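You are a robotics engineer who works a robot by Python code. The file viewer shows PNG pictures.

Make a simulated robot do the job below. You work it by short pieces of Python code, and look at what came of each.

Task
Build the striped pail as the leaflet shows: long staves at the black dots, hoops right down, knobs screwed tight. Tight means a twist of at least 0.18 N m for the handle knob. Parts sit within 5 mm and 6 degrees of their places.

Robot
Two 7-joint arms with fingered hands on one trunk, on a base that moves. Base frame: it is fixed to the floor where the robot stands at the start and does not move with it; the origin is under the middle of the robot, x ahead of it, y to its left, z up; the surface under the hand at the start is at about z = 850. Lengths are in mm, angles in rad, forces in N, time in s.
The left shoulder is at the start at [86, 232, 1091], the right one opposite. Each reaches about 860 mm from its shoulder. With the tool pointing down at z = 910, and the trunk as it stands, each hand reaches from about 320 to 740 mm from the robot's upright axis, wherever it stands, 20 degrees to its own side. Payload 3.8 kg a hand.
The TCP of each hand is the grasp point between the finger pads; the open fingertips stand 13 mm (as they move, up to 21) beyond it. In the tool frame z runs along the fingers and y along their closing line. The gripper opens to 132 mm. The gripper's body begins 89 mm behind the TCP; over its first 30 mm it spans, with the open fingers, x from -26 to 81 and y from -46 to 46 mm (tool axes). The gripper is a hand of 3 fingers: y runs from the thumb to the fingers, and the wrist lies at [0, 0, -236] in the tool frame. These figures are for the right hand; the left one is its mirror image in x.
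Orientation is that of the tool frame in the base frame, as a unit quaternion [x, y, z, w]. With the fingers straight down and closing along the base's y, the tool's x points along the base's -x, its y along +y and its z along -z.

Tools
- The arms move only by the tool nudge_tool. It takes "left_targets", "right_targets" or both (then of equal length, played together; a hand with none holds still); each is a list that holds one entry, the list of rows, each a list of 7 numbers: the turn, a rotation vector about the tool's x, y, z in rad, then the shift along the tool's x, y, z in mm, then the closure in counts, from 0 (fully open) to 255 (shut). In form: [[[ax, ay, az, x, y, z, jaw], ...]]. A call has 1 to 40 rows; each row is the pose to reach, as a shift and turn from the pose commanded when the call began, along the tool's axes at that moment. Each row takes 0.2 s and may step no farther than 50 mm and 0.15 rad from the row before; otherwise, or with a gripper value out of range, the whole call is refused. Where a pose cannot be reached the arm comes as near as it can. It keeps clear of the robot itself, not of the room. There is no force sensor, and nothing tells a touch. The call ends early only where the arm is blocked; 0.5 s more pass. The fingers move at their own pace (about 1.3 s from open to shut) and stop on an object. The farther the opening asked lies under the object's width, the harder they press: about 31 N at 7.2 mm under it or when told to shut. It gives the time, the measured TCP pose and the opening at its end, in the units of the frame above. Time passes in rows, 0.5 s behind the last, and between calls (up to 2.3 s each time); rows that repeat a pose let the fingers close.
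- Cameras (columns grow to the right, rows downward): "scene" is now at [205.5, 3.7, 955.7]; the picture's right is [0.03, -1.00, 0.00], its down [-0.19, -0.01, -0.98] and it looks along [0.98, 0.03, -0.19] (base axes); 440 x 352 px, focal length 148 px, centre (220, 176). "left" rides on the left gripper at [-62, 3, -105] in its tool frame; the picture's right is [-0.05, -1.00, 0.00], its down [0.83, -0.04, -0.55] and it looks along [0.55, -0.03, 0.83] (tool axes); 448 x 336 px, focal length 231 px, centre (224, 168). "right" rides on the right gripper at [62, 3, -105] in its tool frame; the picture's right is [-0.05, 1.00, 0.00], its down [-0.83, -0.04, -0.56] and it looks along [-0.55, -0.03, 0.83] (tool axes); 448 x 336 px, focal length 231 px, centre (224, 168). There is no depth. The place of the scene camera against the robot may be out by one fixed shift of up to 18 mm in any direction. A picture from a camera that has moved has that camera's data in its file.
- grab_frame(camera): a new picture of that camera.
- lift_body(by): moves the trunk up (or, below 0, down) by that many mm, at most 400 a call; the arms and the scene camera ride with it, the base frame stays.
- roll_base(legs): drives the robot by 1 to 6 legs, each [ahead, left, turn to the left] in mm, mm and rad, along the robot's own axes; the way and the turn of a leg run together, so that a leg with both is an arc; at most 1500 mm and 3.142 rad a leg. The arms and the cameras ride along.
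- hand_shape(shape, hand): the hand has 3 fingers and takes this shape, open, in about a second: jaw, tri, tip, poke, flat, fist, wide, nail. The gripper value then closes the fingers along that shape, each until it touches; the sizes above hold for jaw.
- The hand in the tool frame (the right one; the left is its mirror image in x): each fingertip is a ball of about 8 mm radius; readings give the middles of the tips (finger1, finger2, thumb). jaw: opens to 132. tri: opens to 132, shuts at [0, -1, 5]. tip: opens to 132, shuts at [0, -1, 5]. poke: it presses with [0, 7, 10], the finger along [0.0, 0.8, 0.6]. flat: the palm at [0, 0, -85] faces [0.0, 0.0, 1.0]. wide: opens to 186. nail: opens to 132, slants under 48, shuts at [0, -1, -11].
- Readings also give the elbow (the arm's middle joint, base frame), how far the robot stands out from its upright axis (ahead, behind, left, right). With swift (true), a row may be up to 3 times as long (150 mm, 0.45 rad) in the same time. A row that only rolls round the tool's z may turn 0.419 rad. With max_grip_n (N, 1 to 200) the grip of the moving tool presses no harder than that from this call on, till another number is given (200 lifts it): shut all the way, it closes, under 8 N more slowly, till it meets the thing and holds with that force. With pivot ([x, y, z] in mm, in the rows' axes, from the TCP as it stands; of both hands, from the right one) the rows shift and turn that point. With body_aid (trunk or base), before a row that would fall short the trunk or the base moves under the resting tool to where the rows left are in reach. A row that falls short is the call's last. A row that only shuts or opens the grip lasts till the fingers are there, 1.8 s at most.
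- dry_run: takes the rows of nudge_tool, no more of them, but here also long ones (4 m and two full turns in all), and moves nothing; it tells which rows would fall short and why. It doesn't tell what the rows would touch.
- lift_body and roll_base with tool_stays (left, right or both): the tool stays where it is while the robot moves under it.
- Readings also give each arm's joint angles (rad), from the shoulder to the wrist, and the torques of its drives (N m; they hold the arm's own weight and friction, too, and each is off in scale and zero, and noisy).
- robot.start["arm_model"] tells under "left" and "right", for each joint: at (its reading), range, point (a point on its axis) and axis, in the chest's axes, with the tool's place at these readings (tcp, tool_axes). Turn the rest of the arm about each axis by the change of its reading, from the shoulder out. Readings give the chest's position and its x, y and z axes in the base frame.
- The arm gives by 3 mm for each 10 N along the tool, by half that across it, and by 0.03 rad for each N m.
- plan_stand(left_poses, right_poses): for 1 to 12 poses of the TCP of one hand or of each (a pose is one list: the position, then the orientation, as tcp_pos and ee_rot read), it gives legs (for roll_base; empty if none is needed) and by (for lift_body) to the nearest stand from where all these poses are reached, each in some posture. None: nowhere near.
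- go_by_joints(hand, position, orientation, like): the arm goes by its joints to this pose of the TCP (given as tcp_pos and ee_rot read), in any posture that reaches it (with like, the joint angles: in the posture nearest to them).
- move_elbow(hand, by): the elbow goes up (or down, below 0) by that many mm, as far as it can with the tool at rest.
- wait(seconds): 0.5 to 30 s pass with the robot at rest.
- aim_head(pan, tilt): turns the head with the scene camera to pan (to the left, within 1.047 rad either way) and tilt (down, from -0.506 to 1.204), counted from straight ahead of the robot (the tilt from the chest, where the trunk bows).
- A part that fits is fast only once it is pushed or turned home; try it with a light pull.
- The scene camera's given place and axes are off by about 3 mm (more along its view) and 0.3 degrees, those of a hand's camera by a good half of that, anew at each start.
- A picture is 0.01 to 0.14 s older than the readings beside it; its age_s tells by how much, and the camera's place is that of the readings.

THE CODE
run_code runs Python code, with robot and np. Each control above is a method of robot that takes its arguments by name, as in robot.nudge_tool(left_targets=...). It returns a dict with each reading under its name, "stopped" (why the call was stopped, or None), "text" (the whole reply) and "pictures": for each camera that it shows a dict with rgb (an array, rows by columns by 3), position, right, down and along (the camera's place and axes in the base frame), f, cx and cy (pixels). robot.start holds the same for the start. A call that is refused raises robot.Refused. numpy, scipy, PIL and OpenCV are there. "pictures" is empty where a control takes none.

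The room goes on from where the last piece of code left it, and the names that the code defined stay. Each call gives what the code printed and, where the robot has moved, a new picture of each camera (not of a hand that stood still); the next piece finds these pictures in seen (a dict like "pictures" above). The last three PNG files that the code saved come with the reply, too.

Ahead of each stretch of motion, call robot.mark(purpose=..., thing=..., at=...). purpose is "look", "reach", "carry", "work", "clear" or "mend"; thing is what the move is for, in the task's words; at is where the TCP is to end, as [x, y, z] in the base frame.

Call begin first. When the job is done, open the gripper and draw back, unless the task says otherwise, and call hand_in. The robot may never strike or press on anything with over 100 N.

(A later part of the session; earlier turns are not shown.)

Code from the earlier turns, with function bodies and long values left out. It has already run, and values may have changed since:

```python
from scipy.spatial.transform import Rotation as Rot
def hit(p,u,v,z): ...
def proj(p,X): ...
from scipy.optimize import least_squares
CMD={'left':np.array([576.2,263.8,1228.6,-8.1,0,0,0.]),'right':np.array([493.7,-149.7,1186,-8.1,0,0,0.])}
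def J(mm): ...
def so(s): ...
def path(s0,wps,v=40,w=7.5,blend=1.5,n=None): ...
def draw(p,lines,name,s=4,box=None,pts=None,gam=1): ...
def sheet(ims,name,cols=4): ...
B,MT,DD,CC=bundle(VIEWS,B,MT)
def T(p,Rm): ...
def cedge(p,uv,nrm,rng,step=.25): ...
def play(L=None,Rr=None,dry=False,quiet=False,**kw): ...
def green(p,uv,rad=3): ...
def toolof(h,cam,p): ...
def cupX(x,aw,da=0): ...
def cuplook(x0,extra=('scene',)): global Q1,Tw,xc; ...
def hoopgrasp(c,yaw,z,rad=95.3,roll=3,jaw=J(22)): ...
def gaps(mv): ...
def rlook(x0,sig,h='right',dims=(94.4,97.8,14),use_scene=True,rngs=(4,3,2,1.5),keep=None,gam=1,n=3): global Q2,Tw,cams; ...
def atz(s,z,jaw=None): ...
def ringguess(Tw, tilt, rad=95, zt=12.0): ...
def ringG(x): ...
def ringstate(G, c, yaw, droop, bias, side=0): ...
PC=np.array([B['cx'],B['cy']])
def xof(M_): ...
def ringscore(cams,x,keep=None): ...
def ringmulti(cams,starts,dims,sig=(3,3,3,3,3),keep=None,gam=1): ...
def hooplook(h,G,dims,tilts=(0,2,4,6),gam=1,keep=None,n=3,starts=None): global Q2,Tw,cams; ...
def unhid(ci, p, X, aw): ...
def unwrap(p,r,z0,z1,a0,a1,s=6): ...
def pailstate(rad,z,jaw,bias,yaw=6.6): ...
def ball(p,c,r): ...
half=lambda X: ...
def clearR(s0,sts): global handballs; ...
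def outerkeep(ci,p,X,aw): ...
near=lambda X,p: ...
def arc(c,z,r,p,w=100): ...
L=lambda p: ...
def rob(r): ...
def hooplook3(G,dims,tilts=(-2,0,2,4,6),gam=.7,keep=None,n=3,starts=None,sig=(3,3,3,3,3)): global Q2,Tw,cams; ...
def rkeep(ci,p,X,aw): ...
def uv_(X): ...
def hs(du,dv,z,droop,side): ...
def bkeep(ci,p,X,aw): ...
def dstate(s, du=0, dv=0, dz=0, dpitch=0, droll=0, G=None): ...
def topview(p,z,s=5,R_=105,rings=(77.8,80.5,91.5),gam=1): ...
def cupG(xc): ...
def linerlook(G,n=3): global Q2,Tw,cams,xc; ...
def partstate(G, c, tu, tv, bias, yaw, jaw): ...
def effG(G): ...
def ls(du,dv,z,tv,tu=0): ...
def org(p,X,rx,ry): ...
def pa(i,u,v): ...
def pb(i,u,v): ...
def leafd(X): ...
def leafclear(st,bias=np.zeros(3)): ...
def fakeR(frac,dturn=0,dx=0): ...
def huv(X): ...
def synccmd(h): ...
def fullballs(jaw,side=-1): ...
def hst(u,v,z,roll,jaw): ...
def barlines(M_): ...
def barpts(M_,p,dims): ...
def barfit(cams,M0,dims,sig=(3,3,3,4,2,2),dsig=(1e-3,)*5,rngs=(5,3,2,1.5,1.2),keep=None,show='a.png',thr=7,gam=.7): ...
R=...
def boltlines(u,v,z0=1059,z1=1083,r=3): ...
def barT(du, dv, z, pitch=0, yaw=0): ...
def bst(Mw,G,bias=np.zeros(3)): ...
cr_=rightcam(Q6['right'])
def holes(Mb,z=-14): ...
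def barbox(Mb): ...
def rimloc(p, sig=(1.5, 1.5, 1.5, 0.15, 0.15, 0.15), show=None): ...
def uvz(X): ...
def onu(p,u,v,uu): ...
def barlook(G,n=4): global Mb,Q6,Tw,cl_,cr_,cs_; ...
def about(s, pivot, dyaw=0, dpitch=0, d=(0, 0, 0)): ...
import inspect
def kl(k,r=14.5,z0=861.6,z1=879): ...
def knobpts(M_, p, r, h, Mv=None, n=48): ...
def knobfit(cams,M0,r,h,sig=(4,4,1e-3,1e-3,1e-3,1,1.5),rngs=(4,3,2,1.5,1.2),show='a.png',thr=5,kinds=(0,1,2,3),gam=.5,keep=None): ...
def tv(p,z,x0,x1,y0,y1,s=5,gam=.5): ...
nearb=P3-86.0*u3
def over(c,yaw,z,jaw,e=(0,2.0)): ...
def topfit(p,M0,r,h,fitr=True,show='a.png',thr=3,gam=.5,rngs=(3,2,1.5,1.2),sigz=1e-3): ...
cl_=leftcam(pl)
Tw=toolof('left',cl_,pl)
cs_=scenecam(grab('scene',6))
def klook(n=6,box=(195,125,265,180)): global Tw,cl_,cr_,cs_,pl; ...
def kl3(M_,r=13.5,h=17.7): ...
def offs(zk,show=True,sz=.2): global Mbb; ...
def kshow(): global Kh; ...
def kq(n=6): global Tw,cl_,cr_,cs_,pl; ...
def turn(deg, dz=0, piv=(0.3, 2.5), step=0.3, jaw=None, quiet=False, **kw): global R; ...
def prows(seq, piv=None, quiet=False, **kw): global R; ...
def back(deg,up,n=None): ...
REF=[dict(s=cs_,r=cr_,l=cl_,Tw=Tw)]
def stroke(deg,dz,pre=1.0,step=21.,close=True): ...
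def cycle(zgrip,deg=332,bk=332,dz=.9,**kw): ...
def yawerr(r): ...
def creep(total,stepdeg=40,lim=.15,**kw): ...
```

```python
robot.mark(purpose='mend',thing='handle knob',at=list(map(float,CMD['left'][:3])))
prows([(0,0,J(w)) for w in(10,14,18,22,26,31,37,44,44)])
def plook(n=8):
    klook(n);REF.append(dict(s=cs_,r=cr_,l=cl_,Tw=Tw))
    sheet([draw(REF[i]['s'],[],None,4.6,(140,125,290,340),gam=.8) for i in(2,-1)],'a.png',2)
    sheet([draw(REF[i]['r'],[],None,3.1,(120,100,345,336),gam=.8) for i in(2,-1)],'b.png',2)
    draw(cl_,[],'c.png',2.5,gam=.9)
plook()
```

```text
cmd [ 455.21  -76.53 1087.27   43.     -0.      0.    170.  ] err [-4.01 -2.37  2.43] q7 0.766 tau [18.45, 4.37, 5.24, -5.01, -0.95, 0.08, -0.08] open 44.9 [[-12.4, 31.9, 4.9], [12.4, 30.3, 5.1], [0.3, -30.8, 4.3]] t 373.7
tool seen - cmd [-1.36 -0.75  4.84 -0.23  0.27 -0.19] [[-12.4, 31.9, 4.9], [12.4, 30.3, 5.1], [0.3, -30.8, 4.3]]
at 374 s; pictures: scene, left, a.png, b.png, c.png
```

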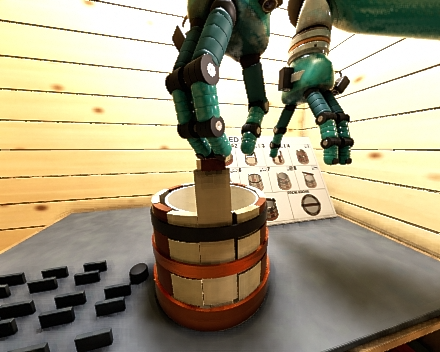

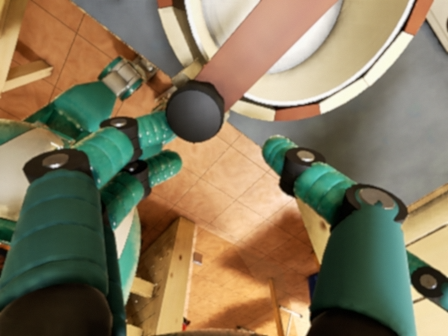

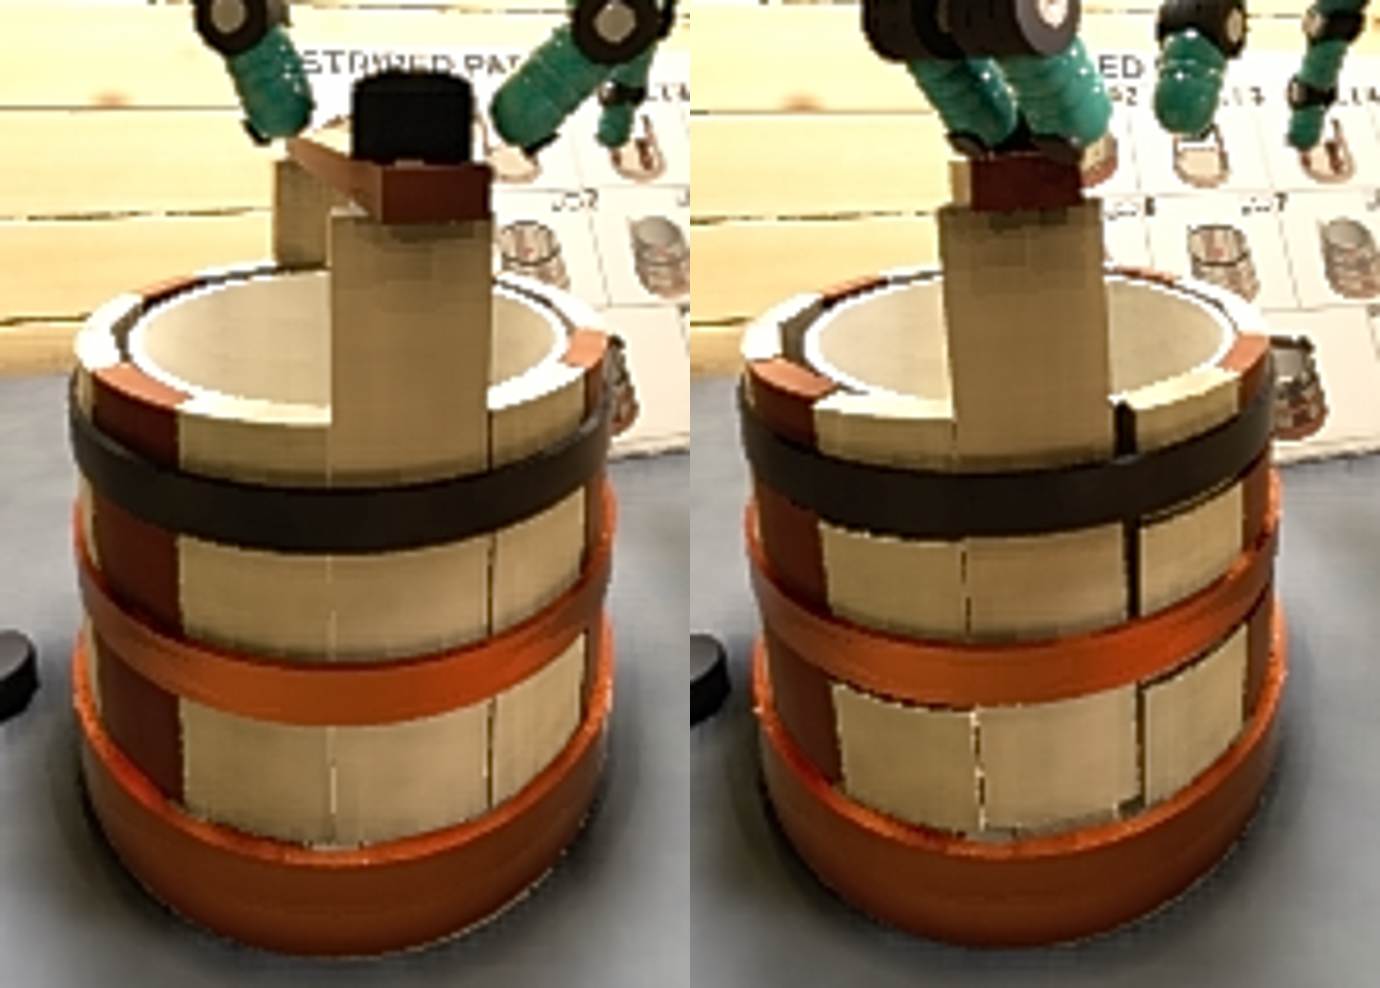

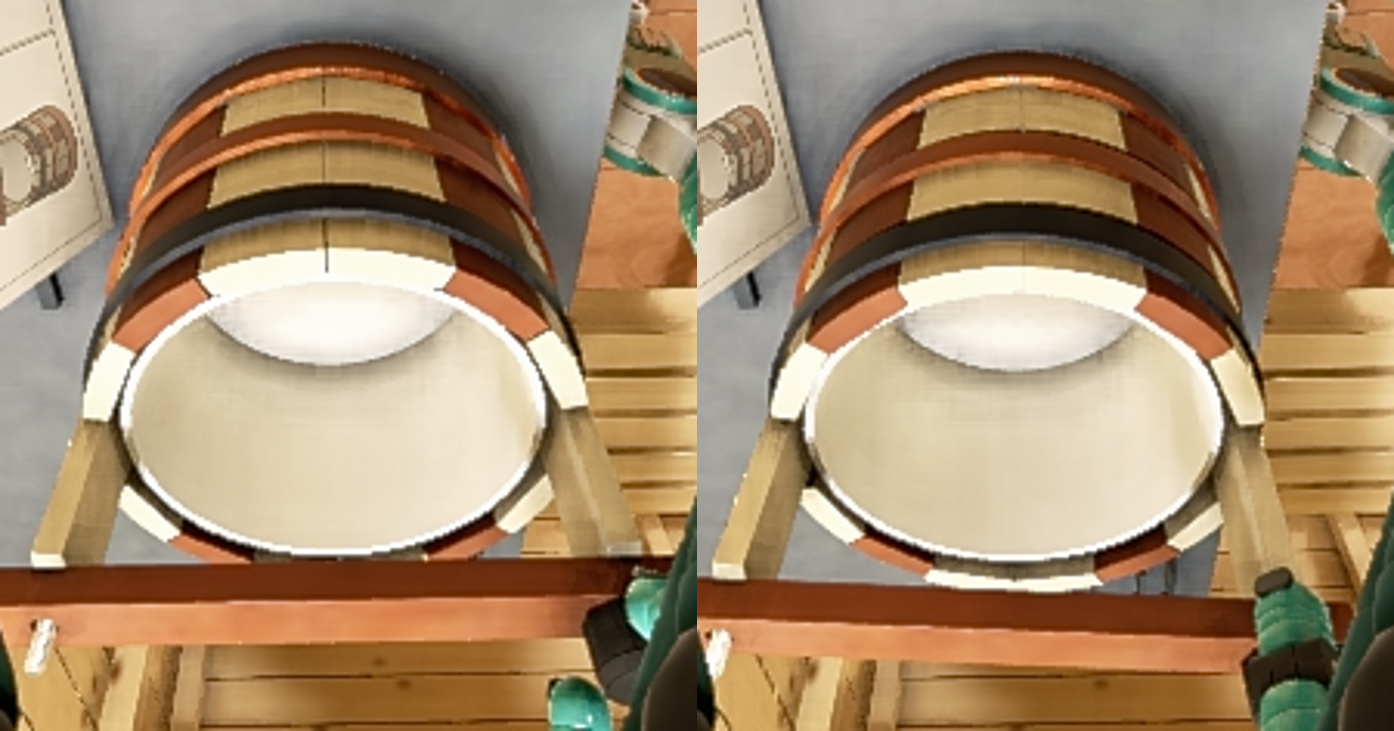

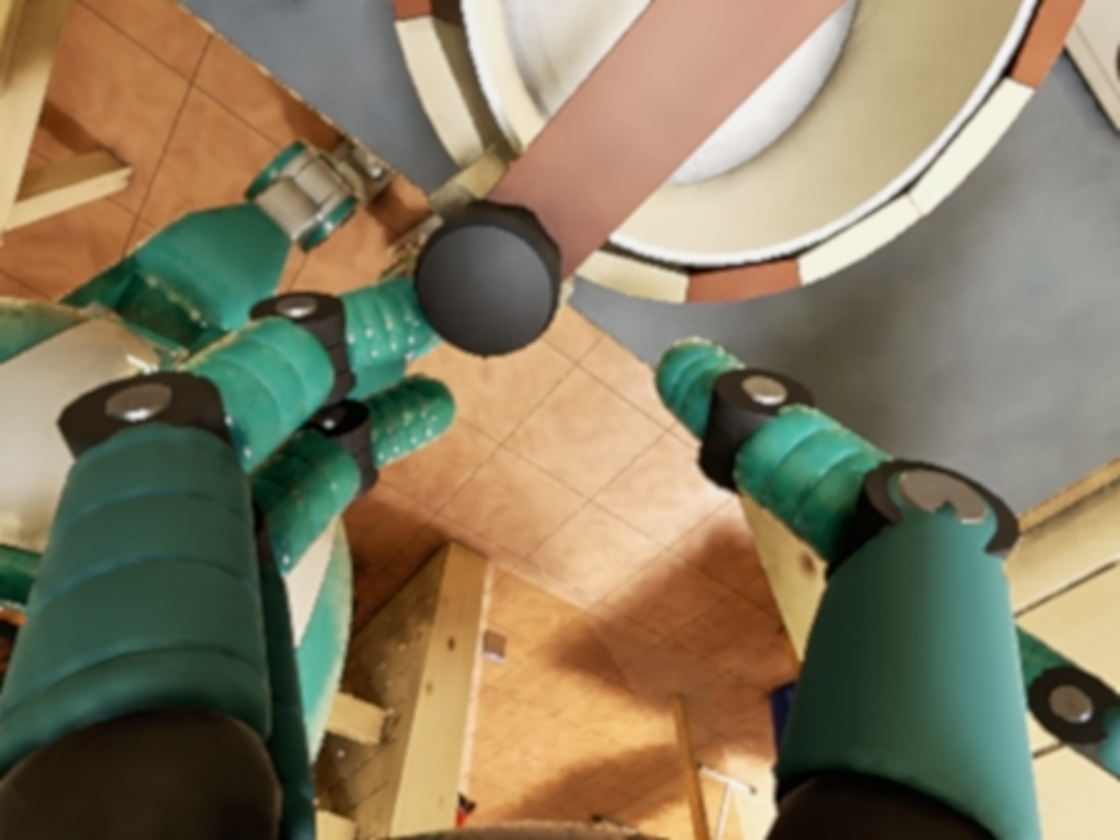

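```python
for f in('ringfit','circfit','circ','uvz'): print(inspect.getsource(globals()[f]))
print(B)
sheet([draw(REF[i]['s'],[],None,9,(150,255,280,336),gam=.7) for i in(2,-1)],'a.png',1)
draw(cs_,[],'b.png',14,(185,120,265,185),gam=.6)
```

```text
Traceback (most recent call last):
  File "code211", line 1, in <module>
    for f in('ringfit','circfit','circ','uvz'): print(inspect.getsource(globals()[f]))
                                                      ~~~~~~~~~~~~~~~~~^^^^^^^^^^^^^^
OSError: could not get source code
at 374 s; pictures: none, as the robot has not moved
```

```python
print(B)
sheet([draw(REF[i]['s'],[],None,8,(150,255,280,336),gam=.7) for i in(2,-1)],'a.png',1)
draw(cs_,[],'b.png',14,(185,120,265,185),gam=.6)
```

```text
{'cx': np.float64(536.1155126228758), 'cy': np.float64(-64.62941054754955), 'z': np.float64(892.9528359595288), 'a': np.float64(186.5692043445205), 'ri': np.float64(80.07529360631028), 'ro': 95.2, 'w': np.float64(14.304461994358201), 'rd': np.float64(68.11647994724328), 'R': 100.7}
at 374 s; pictures: a.png, b.png
```

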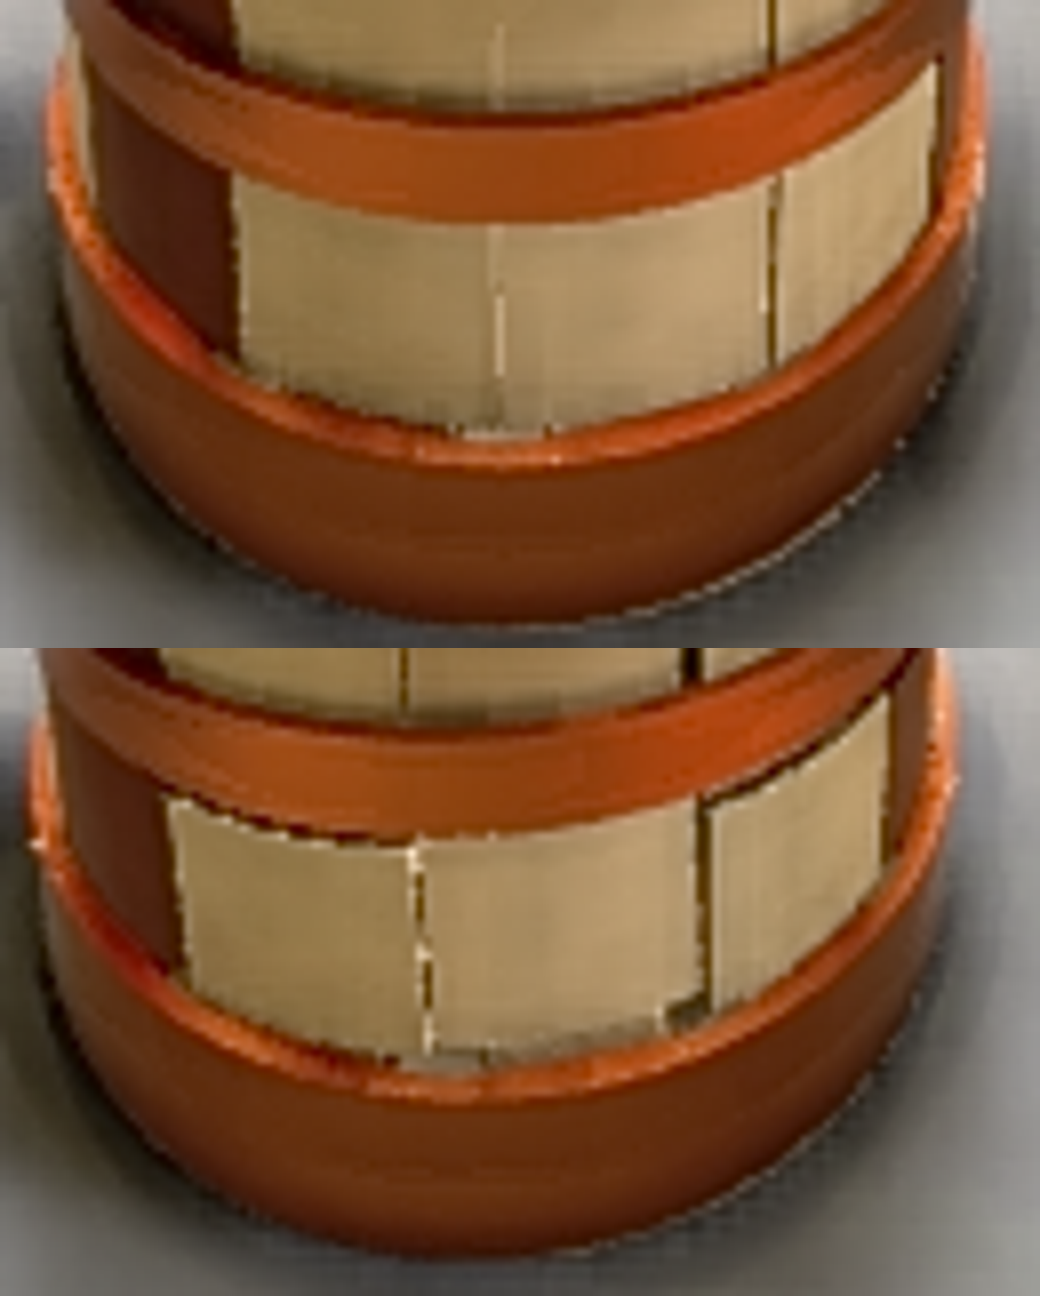

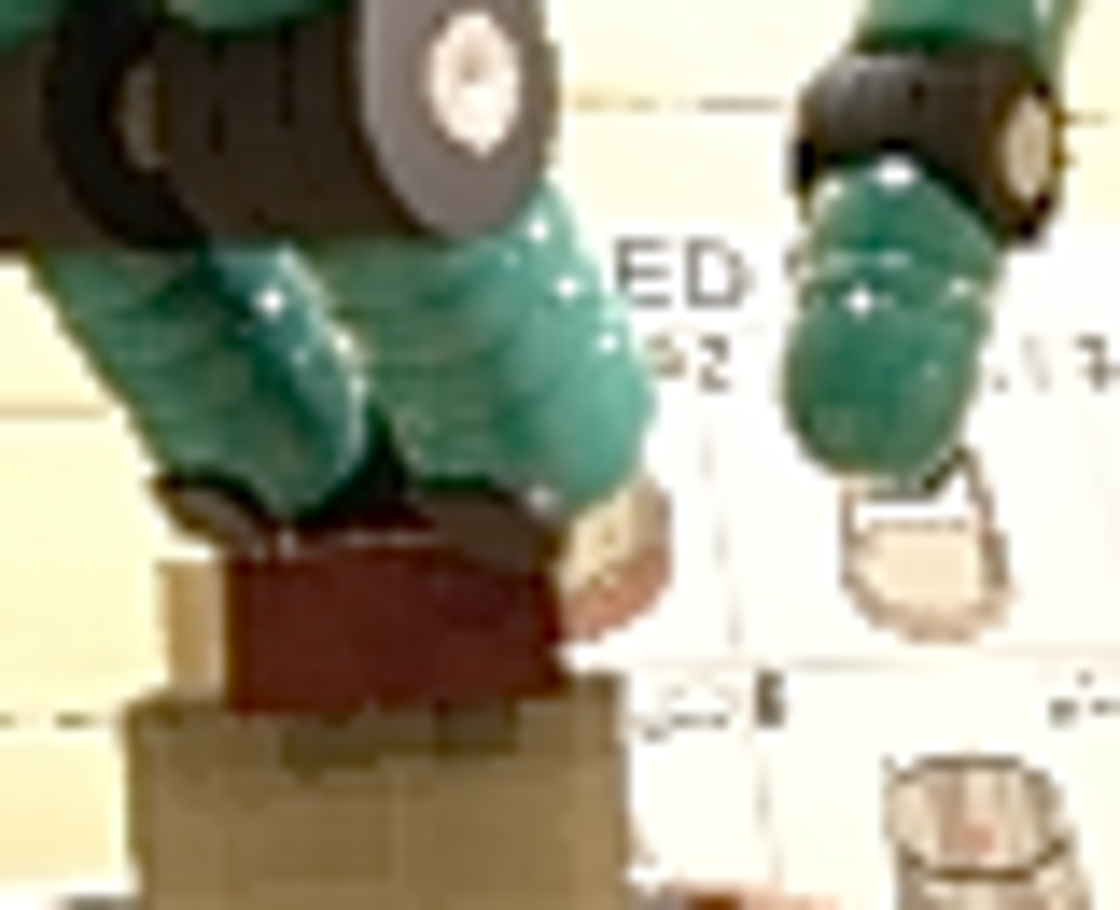

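```python
def rimfit(cams,c0,circs,sig=(5,5),rngs=(4,3,2,1.5,1.2),show=None,thr=7,keep=None,dz=1e-3,tilt=1e-3):
    # circs: list of (cam index, radius, z, angle range about the camera direction)
    sg=np.r_[sig,dz,tilt,tilt];d=np.zeros(5);Ps=[]
    for ci,r_,z,ar in circs:
        a0=np.arctan2(*(cams[ci]['position'][:2]-c0)[::-1]);a=a0+np.radians(np.linspace(*ar,70));Ps.append((ci,r_*np.c_[np.cos(a),np.sin(a)],z,np.c_[-np.sin(a),np.cos(a),0*a]))
    def pts(d,P_): x=d*sg;return np.c_[P_[1]+c0+x[:2],P_[2]+x[2]+P_[1]@x[3:5]]
    for rng in rngs:
        S_=[]
        for P_ in Ps:
            p=cams[P_[0]];X=pts(d,P_);uv=proj(p,X);tn=proj(p,X+.2*P_[3])-uv;tn/=np.linalg.norm(tn,axis=1)[:,None];nr=np.stack([-tn[:,1],tn[:,0]],1)
            e,g_=cedge(p,uv,nr,rng);S_.append((p,P_,(g_>thr)&~green(p,uv),e,nr))
        s_=least_squares(lambda d:np.concatenate([rob(((proj(p,pts(d,P_))-e)*nr).sum(1)[m]/.4) for p,P_,m,e,nr in S_]+[d*2]),d);d=s_.x
    x=d*sg;print('centre',(c0+x[:2]).round(1),'dz',x[2].round(1),'slope deg',np.degrees(x[3:]).round(2),[int(q[2].sum()) for q in S_],'mad',(np.median(np.abs(s_.fun[:-5]))*.4).round(2))
    if show:
        ims=[]
        for ci,p in enumerate(cams):
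            uv=np.vstack([proj(p,pts(d,P_))[m] for p_,P_,m,e,nr in S_ if P_[0]==ci]);lo=np.maximum(uv.min(0)-10,0);hi=np.minimum(uv.max(0)+10,p['rgb'].shape[1::-1])
            ims.append(draw(p,[],None,min(8,1100/(hi-lo)[0]),[*lo,*hi],pts=uv,gam=.7))
        sheet(ims,show,1)
    return c0+x[:2],x
BC=[(0,100.7,893,(-80,80)),(0,100.7,861.8,(-60,60)),(1,100.7,861.8,(-45,45)),(1,100.7,893,(-50,50))]
c_old,_=rimfit([REF[2]['s'],REF[2]['r']],PC,BC)
c_new,_=rimfit([cs_,cr_],PC+[2,5],BC,show='a.png')
print('shift',c_new-c_old)
# turn of the base from the seams at the rim
for nm,p,pts in(('old',REF[2]['s'],[(243,362),(500,432),(773,365),(930,203)]),('new',cs_,[(190,985-648),(432,1065-648),(708,1015-648),(887,865-648)])):
    c=c_old if nm=='old' else c_new
    X=np.array([hit(p,150+u/8,255+v/8,893) for u,v in pts]);print(nm,np.degrees(np.arctan2(*(c-X[:,:2]).T[::-1])).round(1),np.linalg.norm(X[:,:2]-c,axis=1).round(1))
Kt,_=topfit(cl_,T(np.r_[hit(cl_,195,115,1091)[:2],1073.3],np.eye(3)),12.8,17.7,show='b.png',fitr=False,sigz=3,rngs=(5,3,2,1.5));print('in tool',(np.linalg.inv(Tw)@Kt)[:3,3])
Ko,_=topfit(REF[2]['l'],T(np.r_[nearb[:2],1071],np.eye(3)),12.8,17.7,show=None,fitr=False,sigz=3,rngs=(5,3,2,1.5));print('old in tool',(np.linalg.inv(REF[2]['Tw'])@Ko)[:3,3])
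```

```text
centre [536.9 -64.1] dz 0.0 slope deg [-0.01 -0.  ] [69, 66, 70, 70] mad 0.4
centre [540.  -59.8] dz 0.0 slope deg [-0.02 -0.  ] [68, 64, 70, 70] mad 0.28
shift [3.04 4.32]
old [-32.   -6.2  20.2  47.2] [95.1 96.  96.1 95.5]
new [-35.6  -9.8  16.7  43.9] [95.5 95.8 95.6 95.4]
top fit [ 458.8   -54.06 1075.87] r 12.8 43 mad 0.2
in tool [-19.32  13.74  16.29]
top fit [ 450.91  -74.93 1071.  ] r 12.8 52 mad 0.1
old in tool [-0.78  2.73 18.6 ]
at 374 s; pictures: a.png, b.png
```

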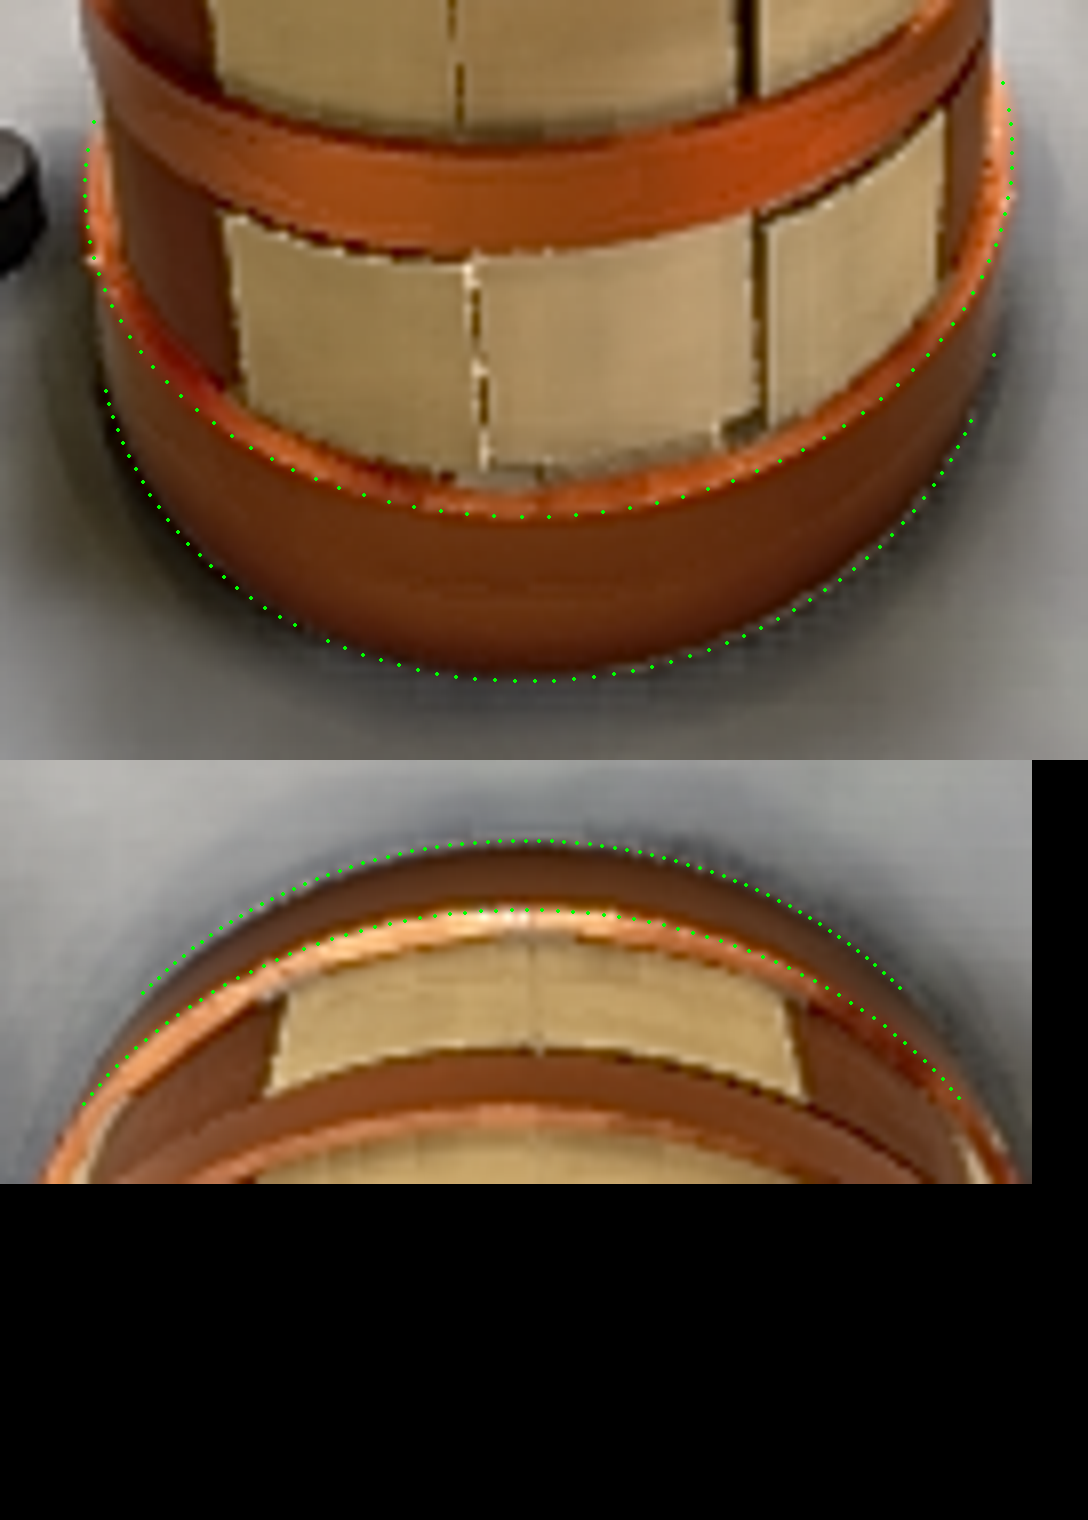

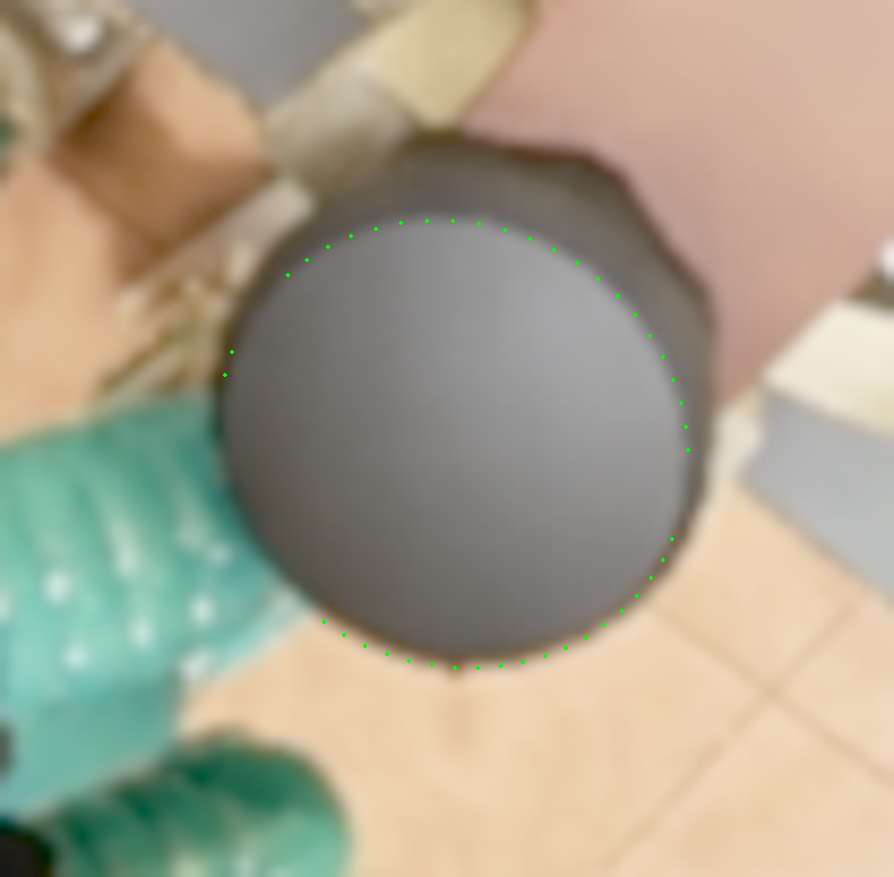

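```python
s0=CMD['left'].copy();s1=s0.copy();s1[:3]+=[-6.5,-10.7,-1.5]
robot.mark(purpose='mend',thing='long stave',at=list(map(float,s1[:3])))
play(path(s0,[s1],v=2.6,blend=1))
plook()
```

```text
left cmd [ 448.71  -87.23 1085.77   43.      0.      0.    170.  ] err [-2.61 -0.87  1.23] rot(deg) [-0.24 -0.34  0.18] open 44.2 elbow [432.6, 212.1, 1328.8]
    q [2.021, 0.682, -1.389, 1.738, -1.185, 1.508, 0.792] tau [20.49, 4.4, 6.43, -4.91, -0.46, -0.13, 0.01]
right cmd [ 552. -218. 1075.   97.    0.    0.    0.] err [-0.5 -0.3  0.3] rot(deg) [0.16 0.01 0.22] open 131.0 elbow [355.7, -406.4, 1190.6]
    q [1.511, 0.716, -0.789, 1.457, 1.466, -1.991, -2.396] tau [13.11, 3.76, 6.65, 1.38, 0.26, 0.0, -0.09]
t 375.4 stopped None
tool seen - cmd [-1.18  1.03  2.25 -0.1   0.18 -0.28] [[-12.1, 29.2, 4.4], [12.4, 30.3, 5.1], [0.3, -30.8, 4.3]]
at 375 s; pictures: scene, left, a.png, b.png, c.png
```

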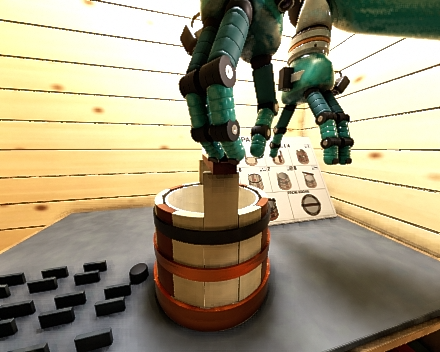

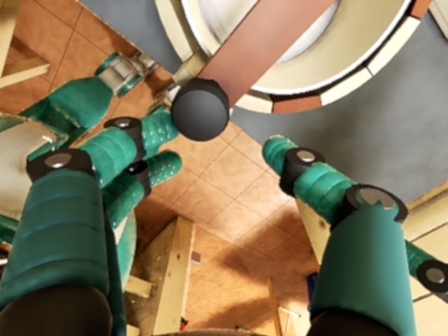

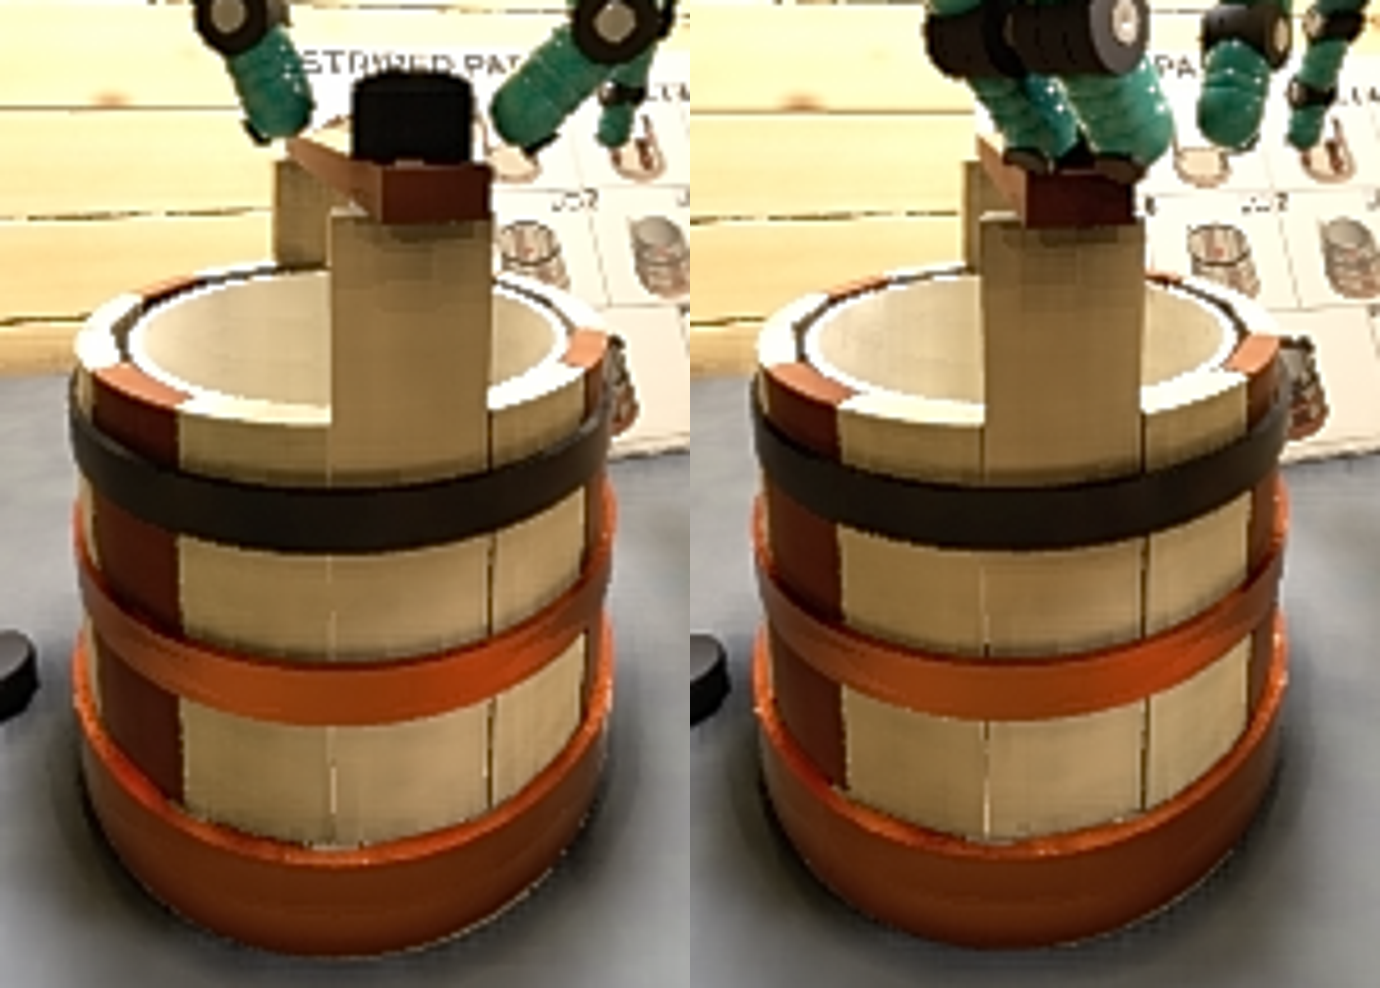

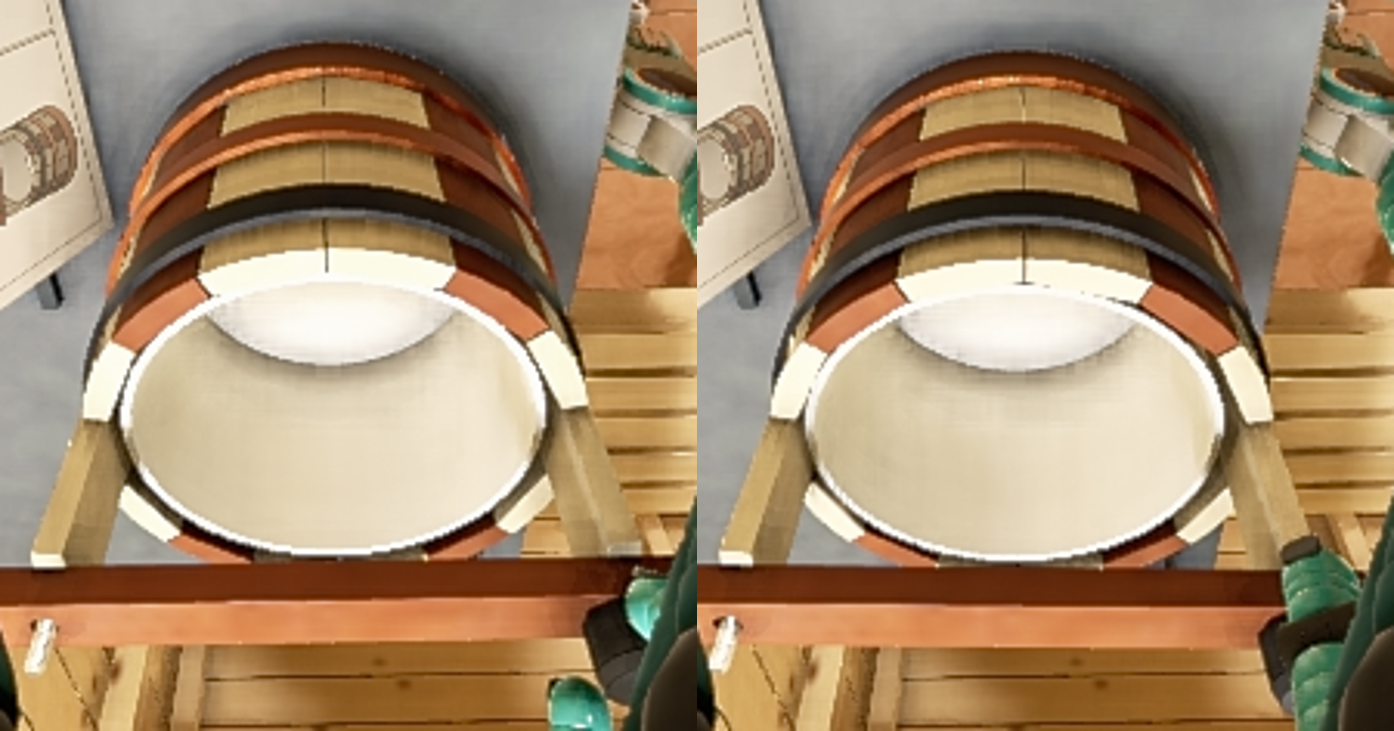

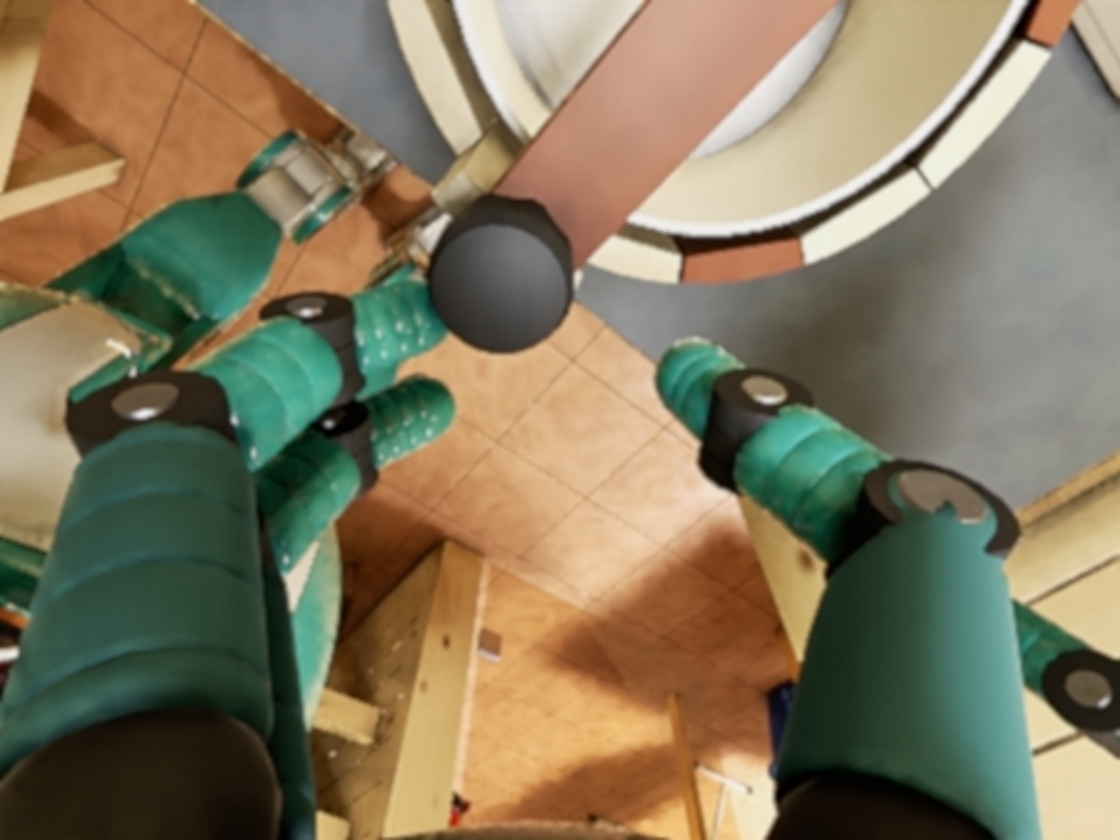

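```python
Kt,_=topfit(cl_,T(np.r_[hit(cl_,200.5,115,1088.7)[:2],1071],np.eye(3)),12.8,17.7,show=None,fitr=False,sigz=1,rngs=(5,3,2,1.5));kt=(np.linalg.inv(Tw)@Kt)[:3,3];print('in tool',kt)
s0=CMD['left'].copy();kc_cmd=s0[:2]+so(s0).apply([kt[0],kt[1],0])[:2];print('knob in cmd frame',kc_cmd)
a=over(kc_cmd,43,1087.5,J(44),e=(0,2.7));b=over(kc_cmd,20,1086.8,J(42),e=(0,2.7))
a0=s0.copy();a0[2]+=1;a0[:2]+=so(s0).apply([-2,3,0])[:2]
robot.mark(purpose='mend',thing='handle knob',at=list(map(float,b[:3])))
play(path(s0,[a0,a,b],v=7,w=8,blend=1))
kq();Kt,_=topfit(cl_,T(np.r_[Kt[:2,3],1071],np.eye(3)),12.8,17.7,show=None,fitr=False,sigz=1,rngs=(5,3,2,1.5));kt=(np.linalg.inv(Tw)@Kt)[:3,3];print('in tool',kt)
```

```text
top fit [ 454.31  -64.94 1070.46] r 12.8 48 mad 0.1
in tool [-19.39  11.04  17.56]
knob in cmd frame [455.36 -65.93]
left cmd [ 456.29  -68.47 1086.8    20.      0.      0.    173.86] err [-2.99 -1.13  0.6 ] rot(deg) [-0.37 -0.53  0.04] open 42.6 elbow [431.7, 232.0, 1322.4]
    q [1.981, 0.737, -1.351, 1.775, -1.211, 1.536, 0.377] tau [21.19, 4.02, 6.87, -4.12, -0.09, -0.05, 0.03]
right cmd [ 552. -218. 1075.   97.    0.    0.    0.] err [ 0.9 -0.7 -0.1] rot(deg) [0.16 0.01 0.22] open 131.0 elbow [354.0, -408.7, 1188.1]
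    q [1.513, 0.716, -0.787, 1.459, 1.468, -1.991, -2.396] tau [13.06, 3.5, 6.7, 1.53, 0.24, -0.04, -0.1]
t 377.5 stopped None
tool seen - cmd [-0.09  0.32  2.91 -0.11  0.49 -0.51] [[-12.1, 29.2, 4.4], [11.5, 29.2, 4.6], [-1.4, -30.3, 4.2]]
top fit [ 454.2   -65.89 1070.8 ] r 12.8 42 mad 0.13
in tool [ 1.27  2.97 18.88]
at 377 s; pictures: scene, left, b.png, a.png
```

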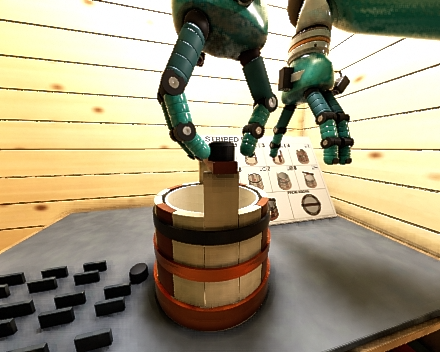

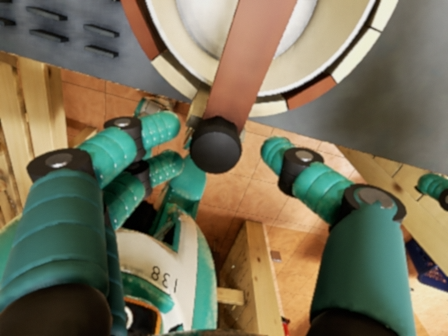

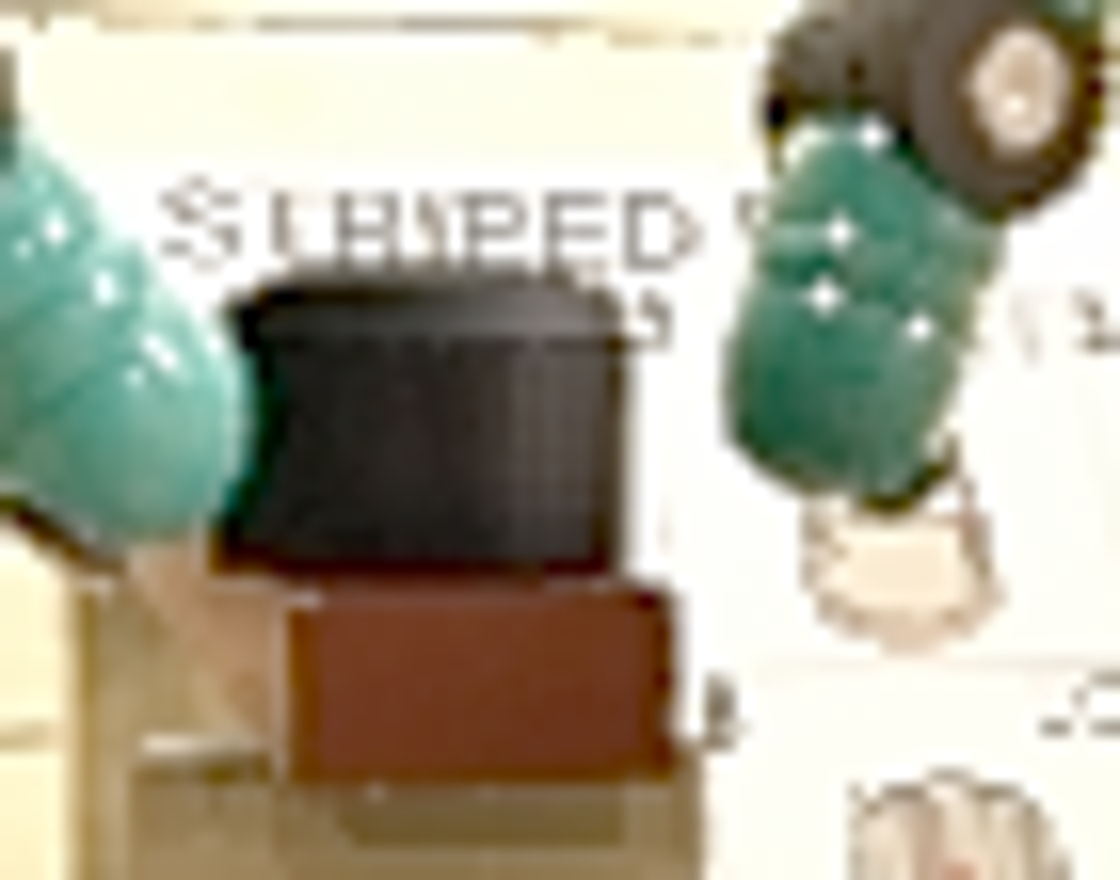

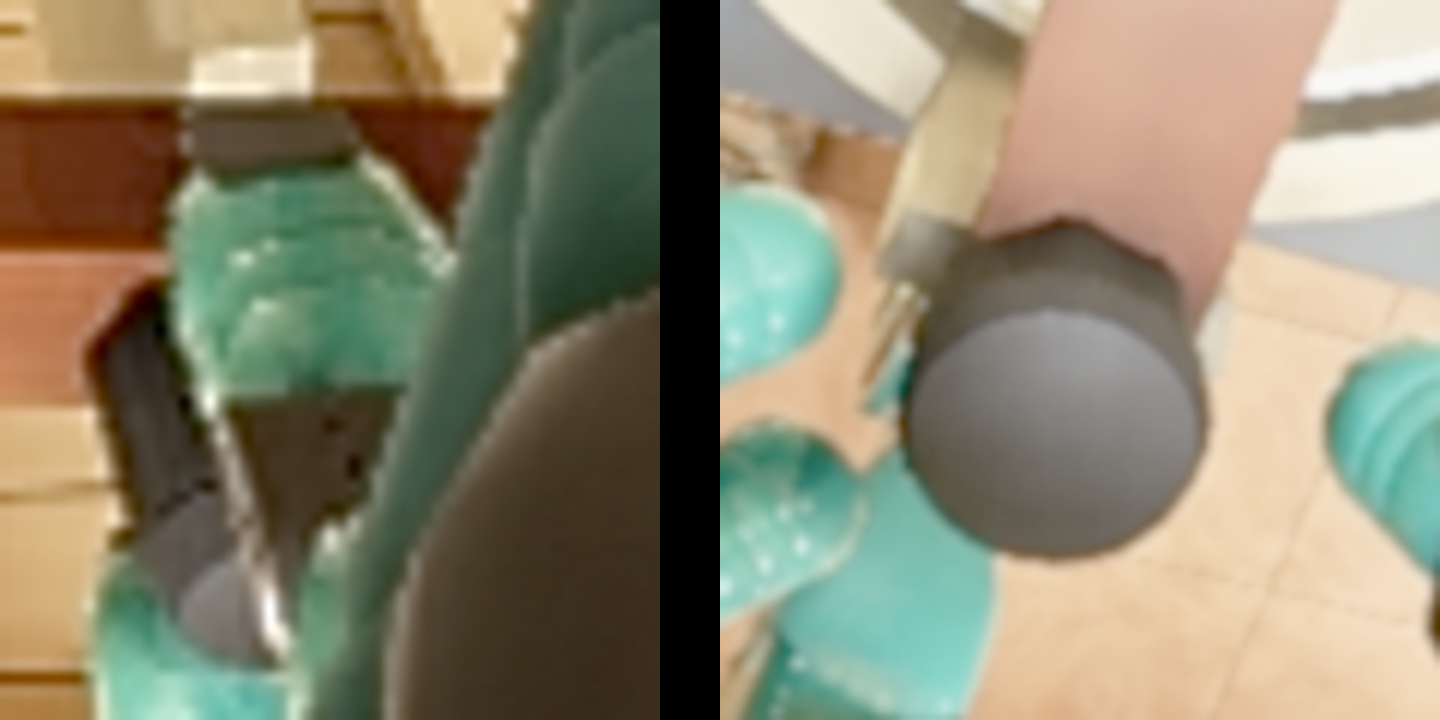

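```python
PV=(0.,2.7)
robot.mark(purpose='work',thing='handle knob',at=list(map(float,CMD['left'][:3]-[0,0,2])))
prows([(3,.6,J(34)),(6,1.2,J(28)),(6,1.4,J(24)),(6,1.8,J(20)),(6,2.2,255),(6,2.2,255)],max_grip_n=200)
def tighten(n=6,d=4,lim=.27,asym=5):
    a0=R['left_fingertips'][0][1]-R['left_fingertips'][1][1]
    for i in range(n):
        r=prows([(d,0,255)],quiet=True);t=r['left_joint torques'];ft=r['left_fingertips']
        print((i+1)*d,'tau',t,'yawerr',round(yawerr(r),2),'q7',r['left_joint angles'][6],'open',r['left_opening'],ft)
        if t[6]<-lim or r['stopped'] or ft[0][1]-ft[1][1]-a0>asym or abs(t[4])>1.6: break
kq();REF.append(dict(s=cs_,r=cr_,l=cl_,Tw=Tw))
```

```text
cmd [ 456.01  -68.55 1084.6    14.     -0.      0.    255.  ] err [-0.81 -0.75  0.9 ] q7 0.274 tau [20.95, 2.93, 6.48, -4.6, 0.11, -0.02, 0.01] open 25.1 [[-12.5, 18.4, 4.1], [11.9, 18.8, 3.8], [0.1, -18.2, 1.1]] t 379.5
tool seen - cmd [ 1.08  0.44  2.97 -0.2   0.52 -0.4 ] [[-12.5, 18.4, 4.1], [11.9, 18.8, 3.8], [0.1, -18.2, 1.1]]
at 379 s; pictures: scene, left, b.png, a.png
```

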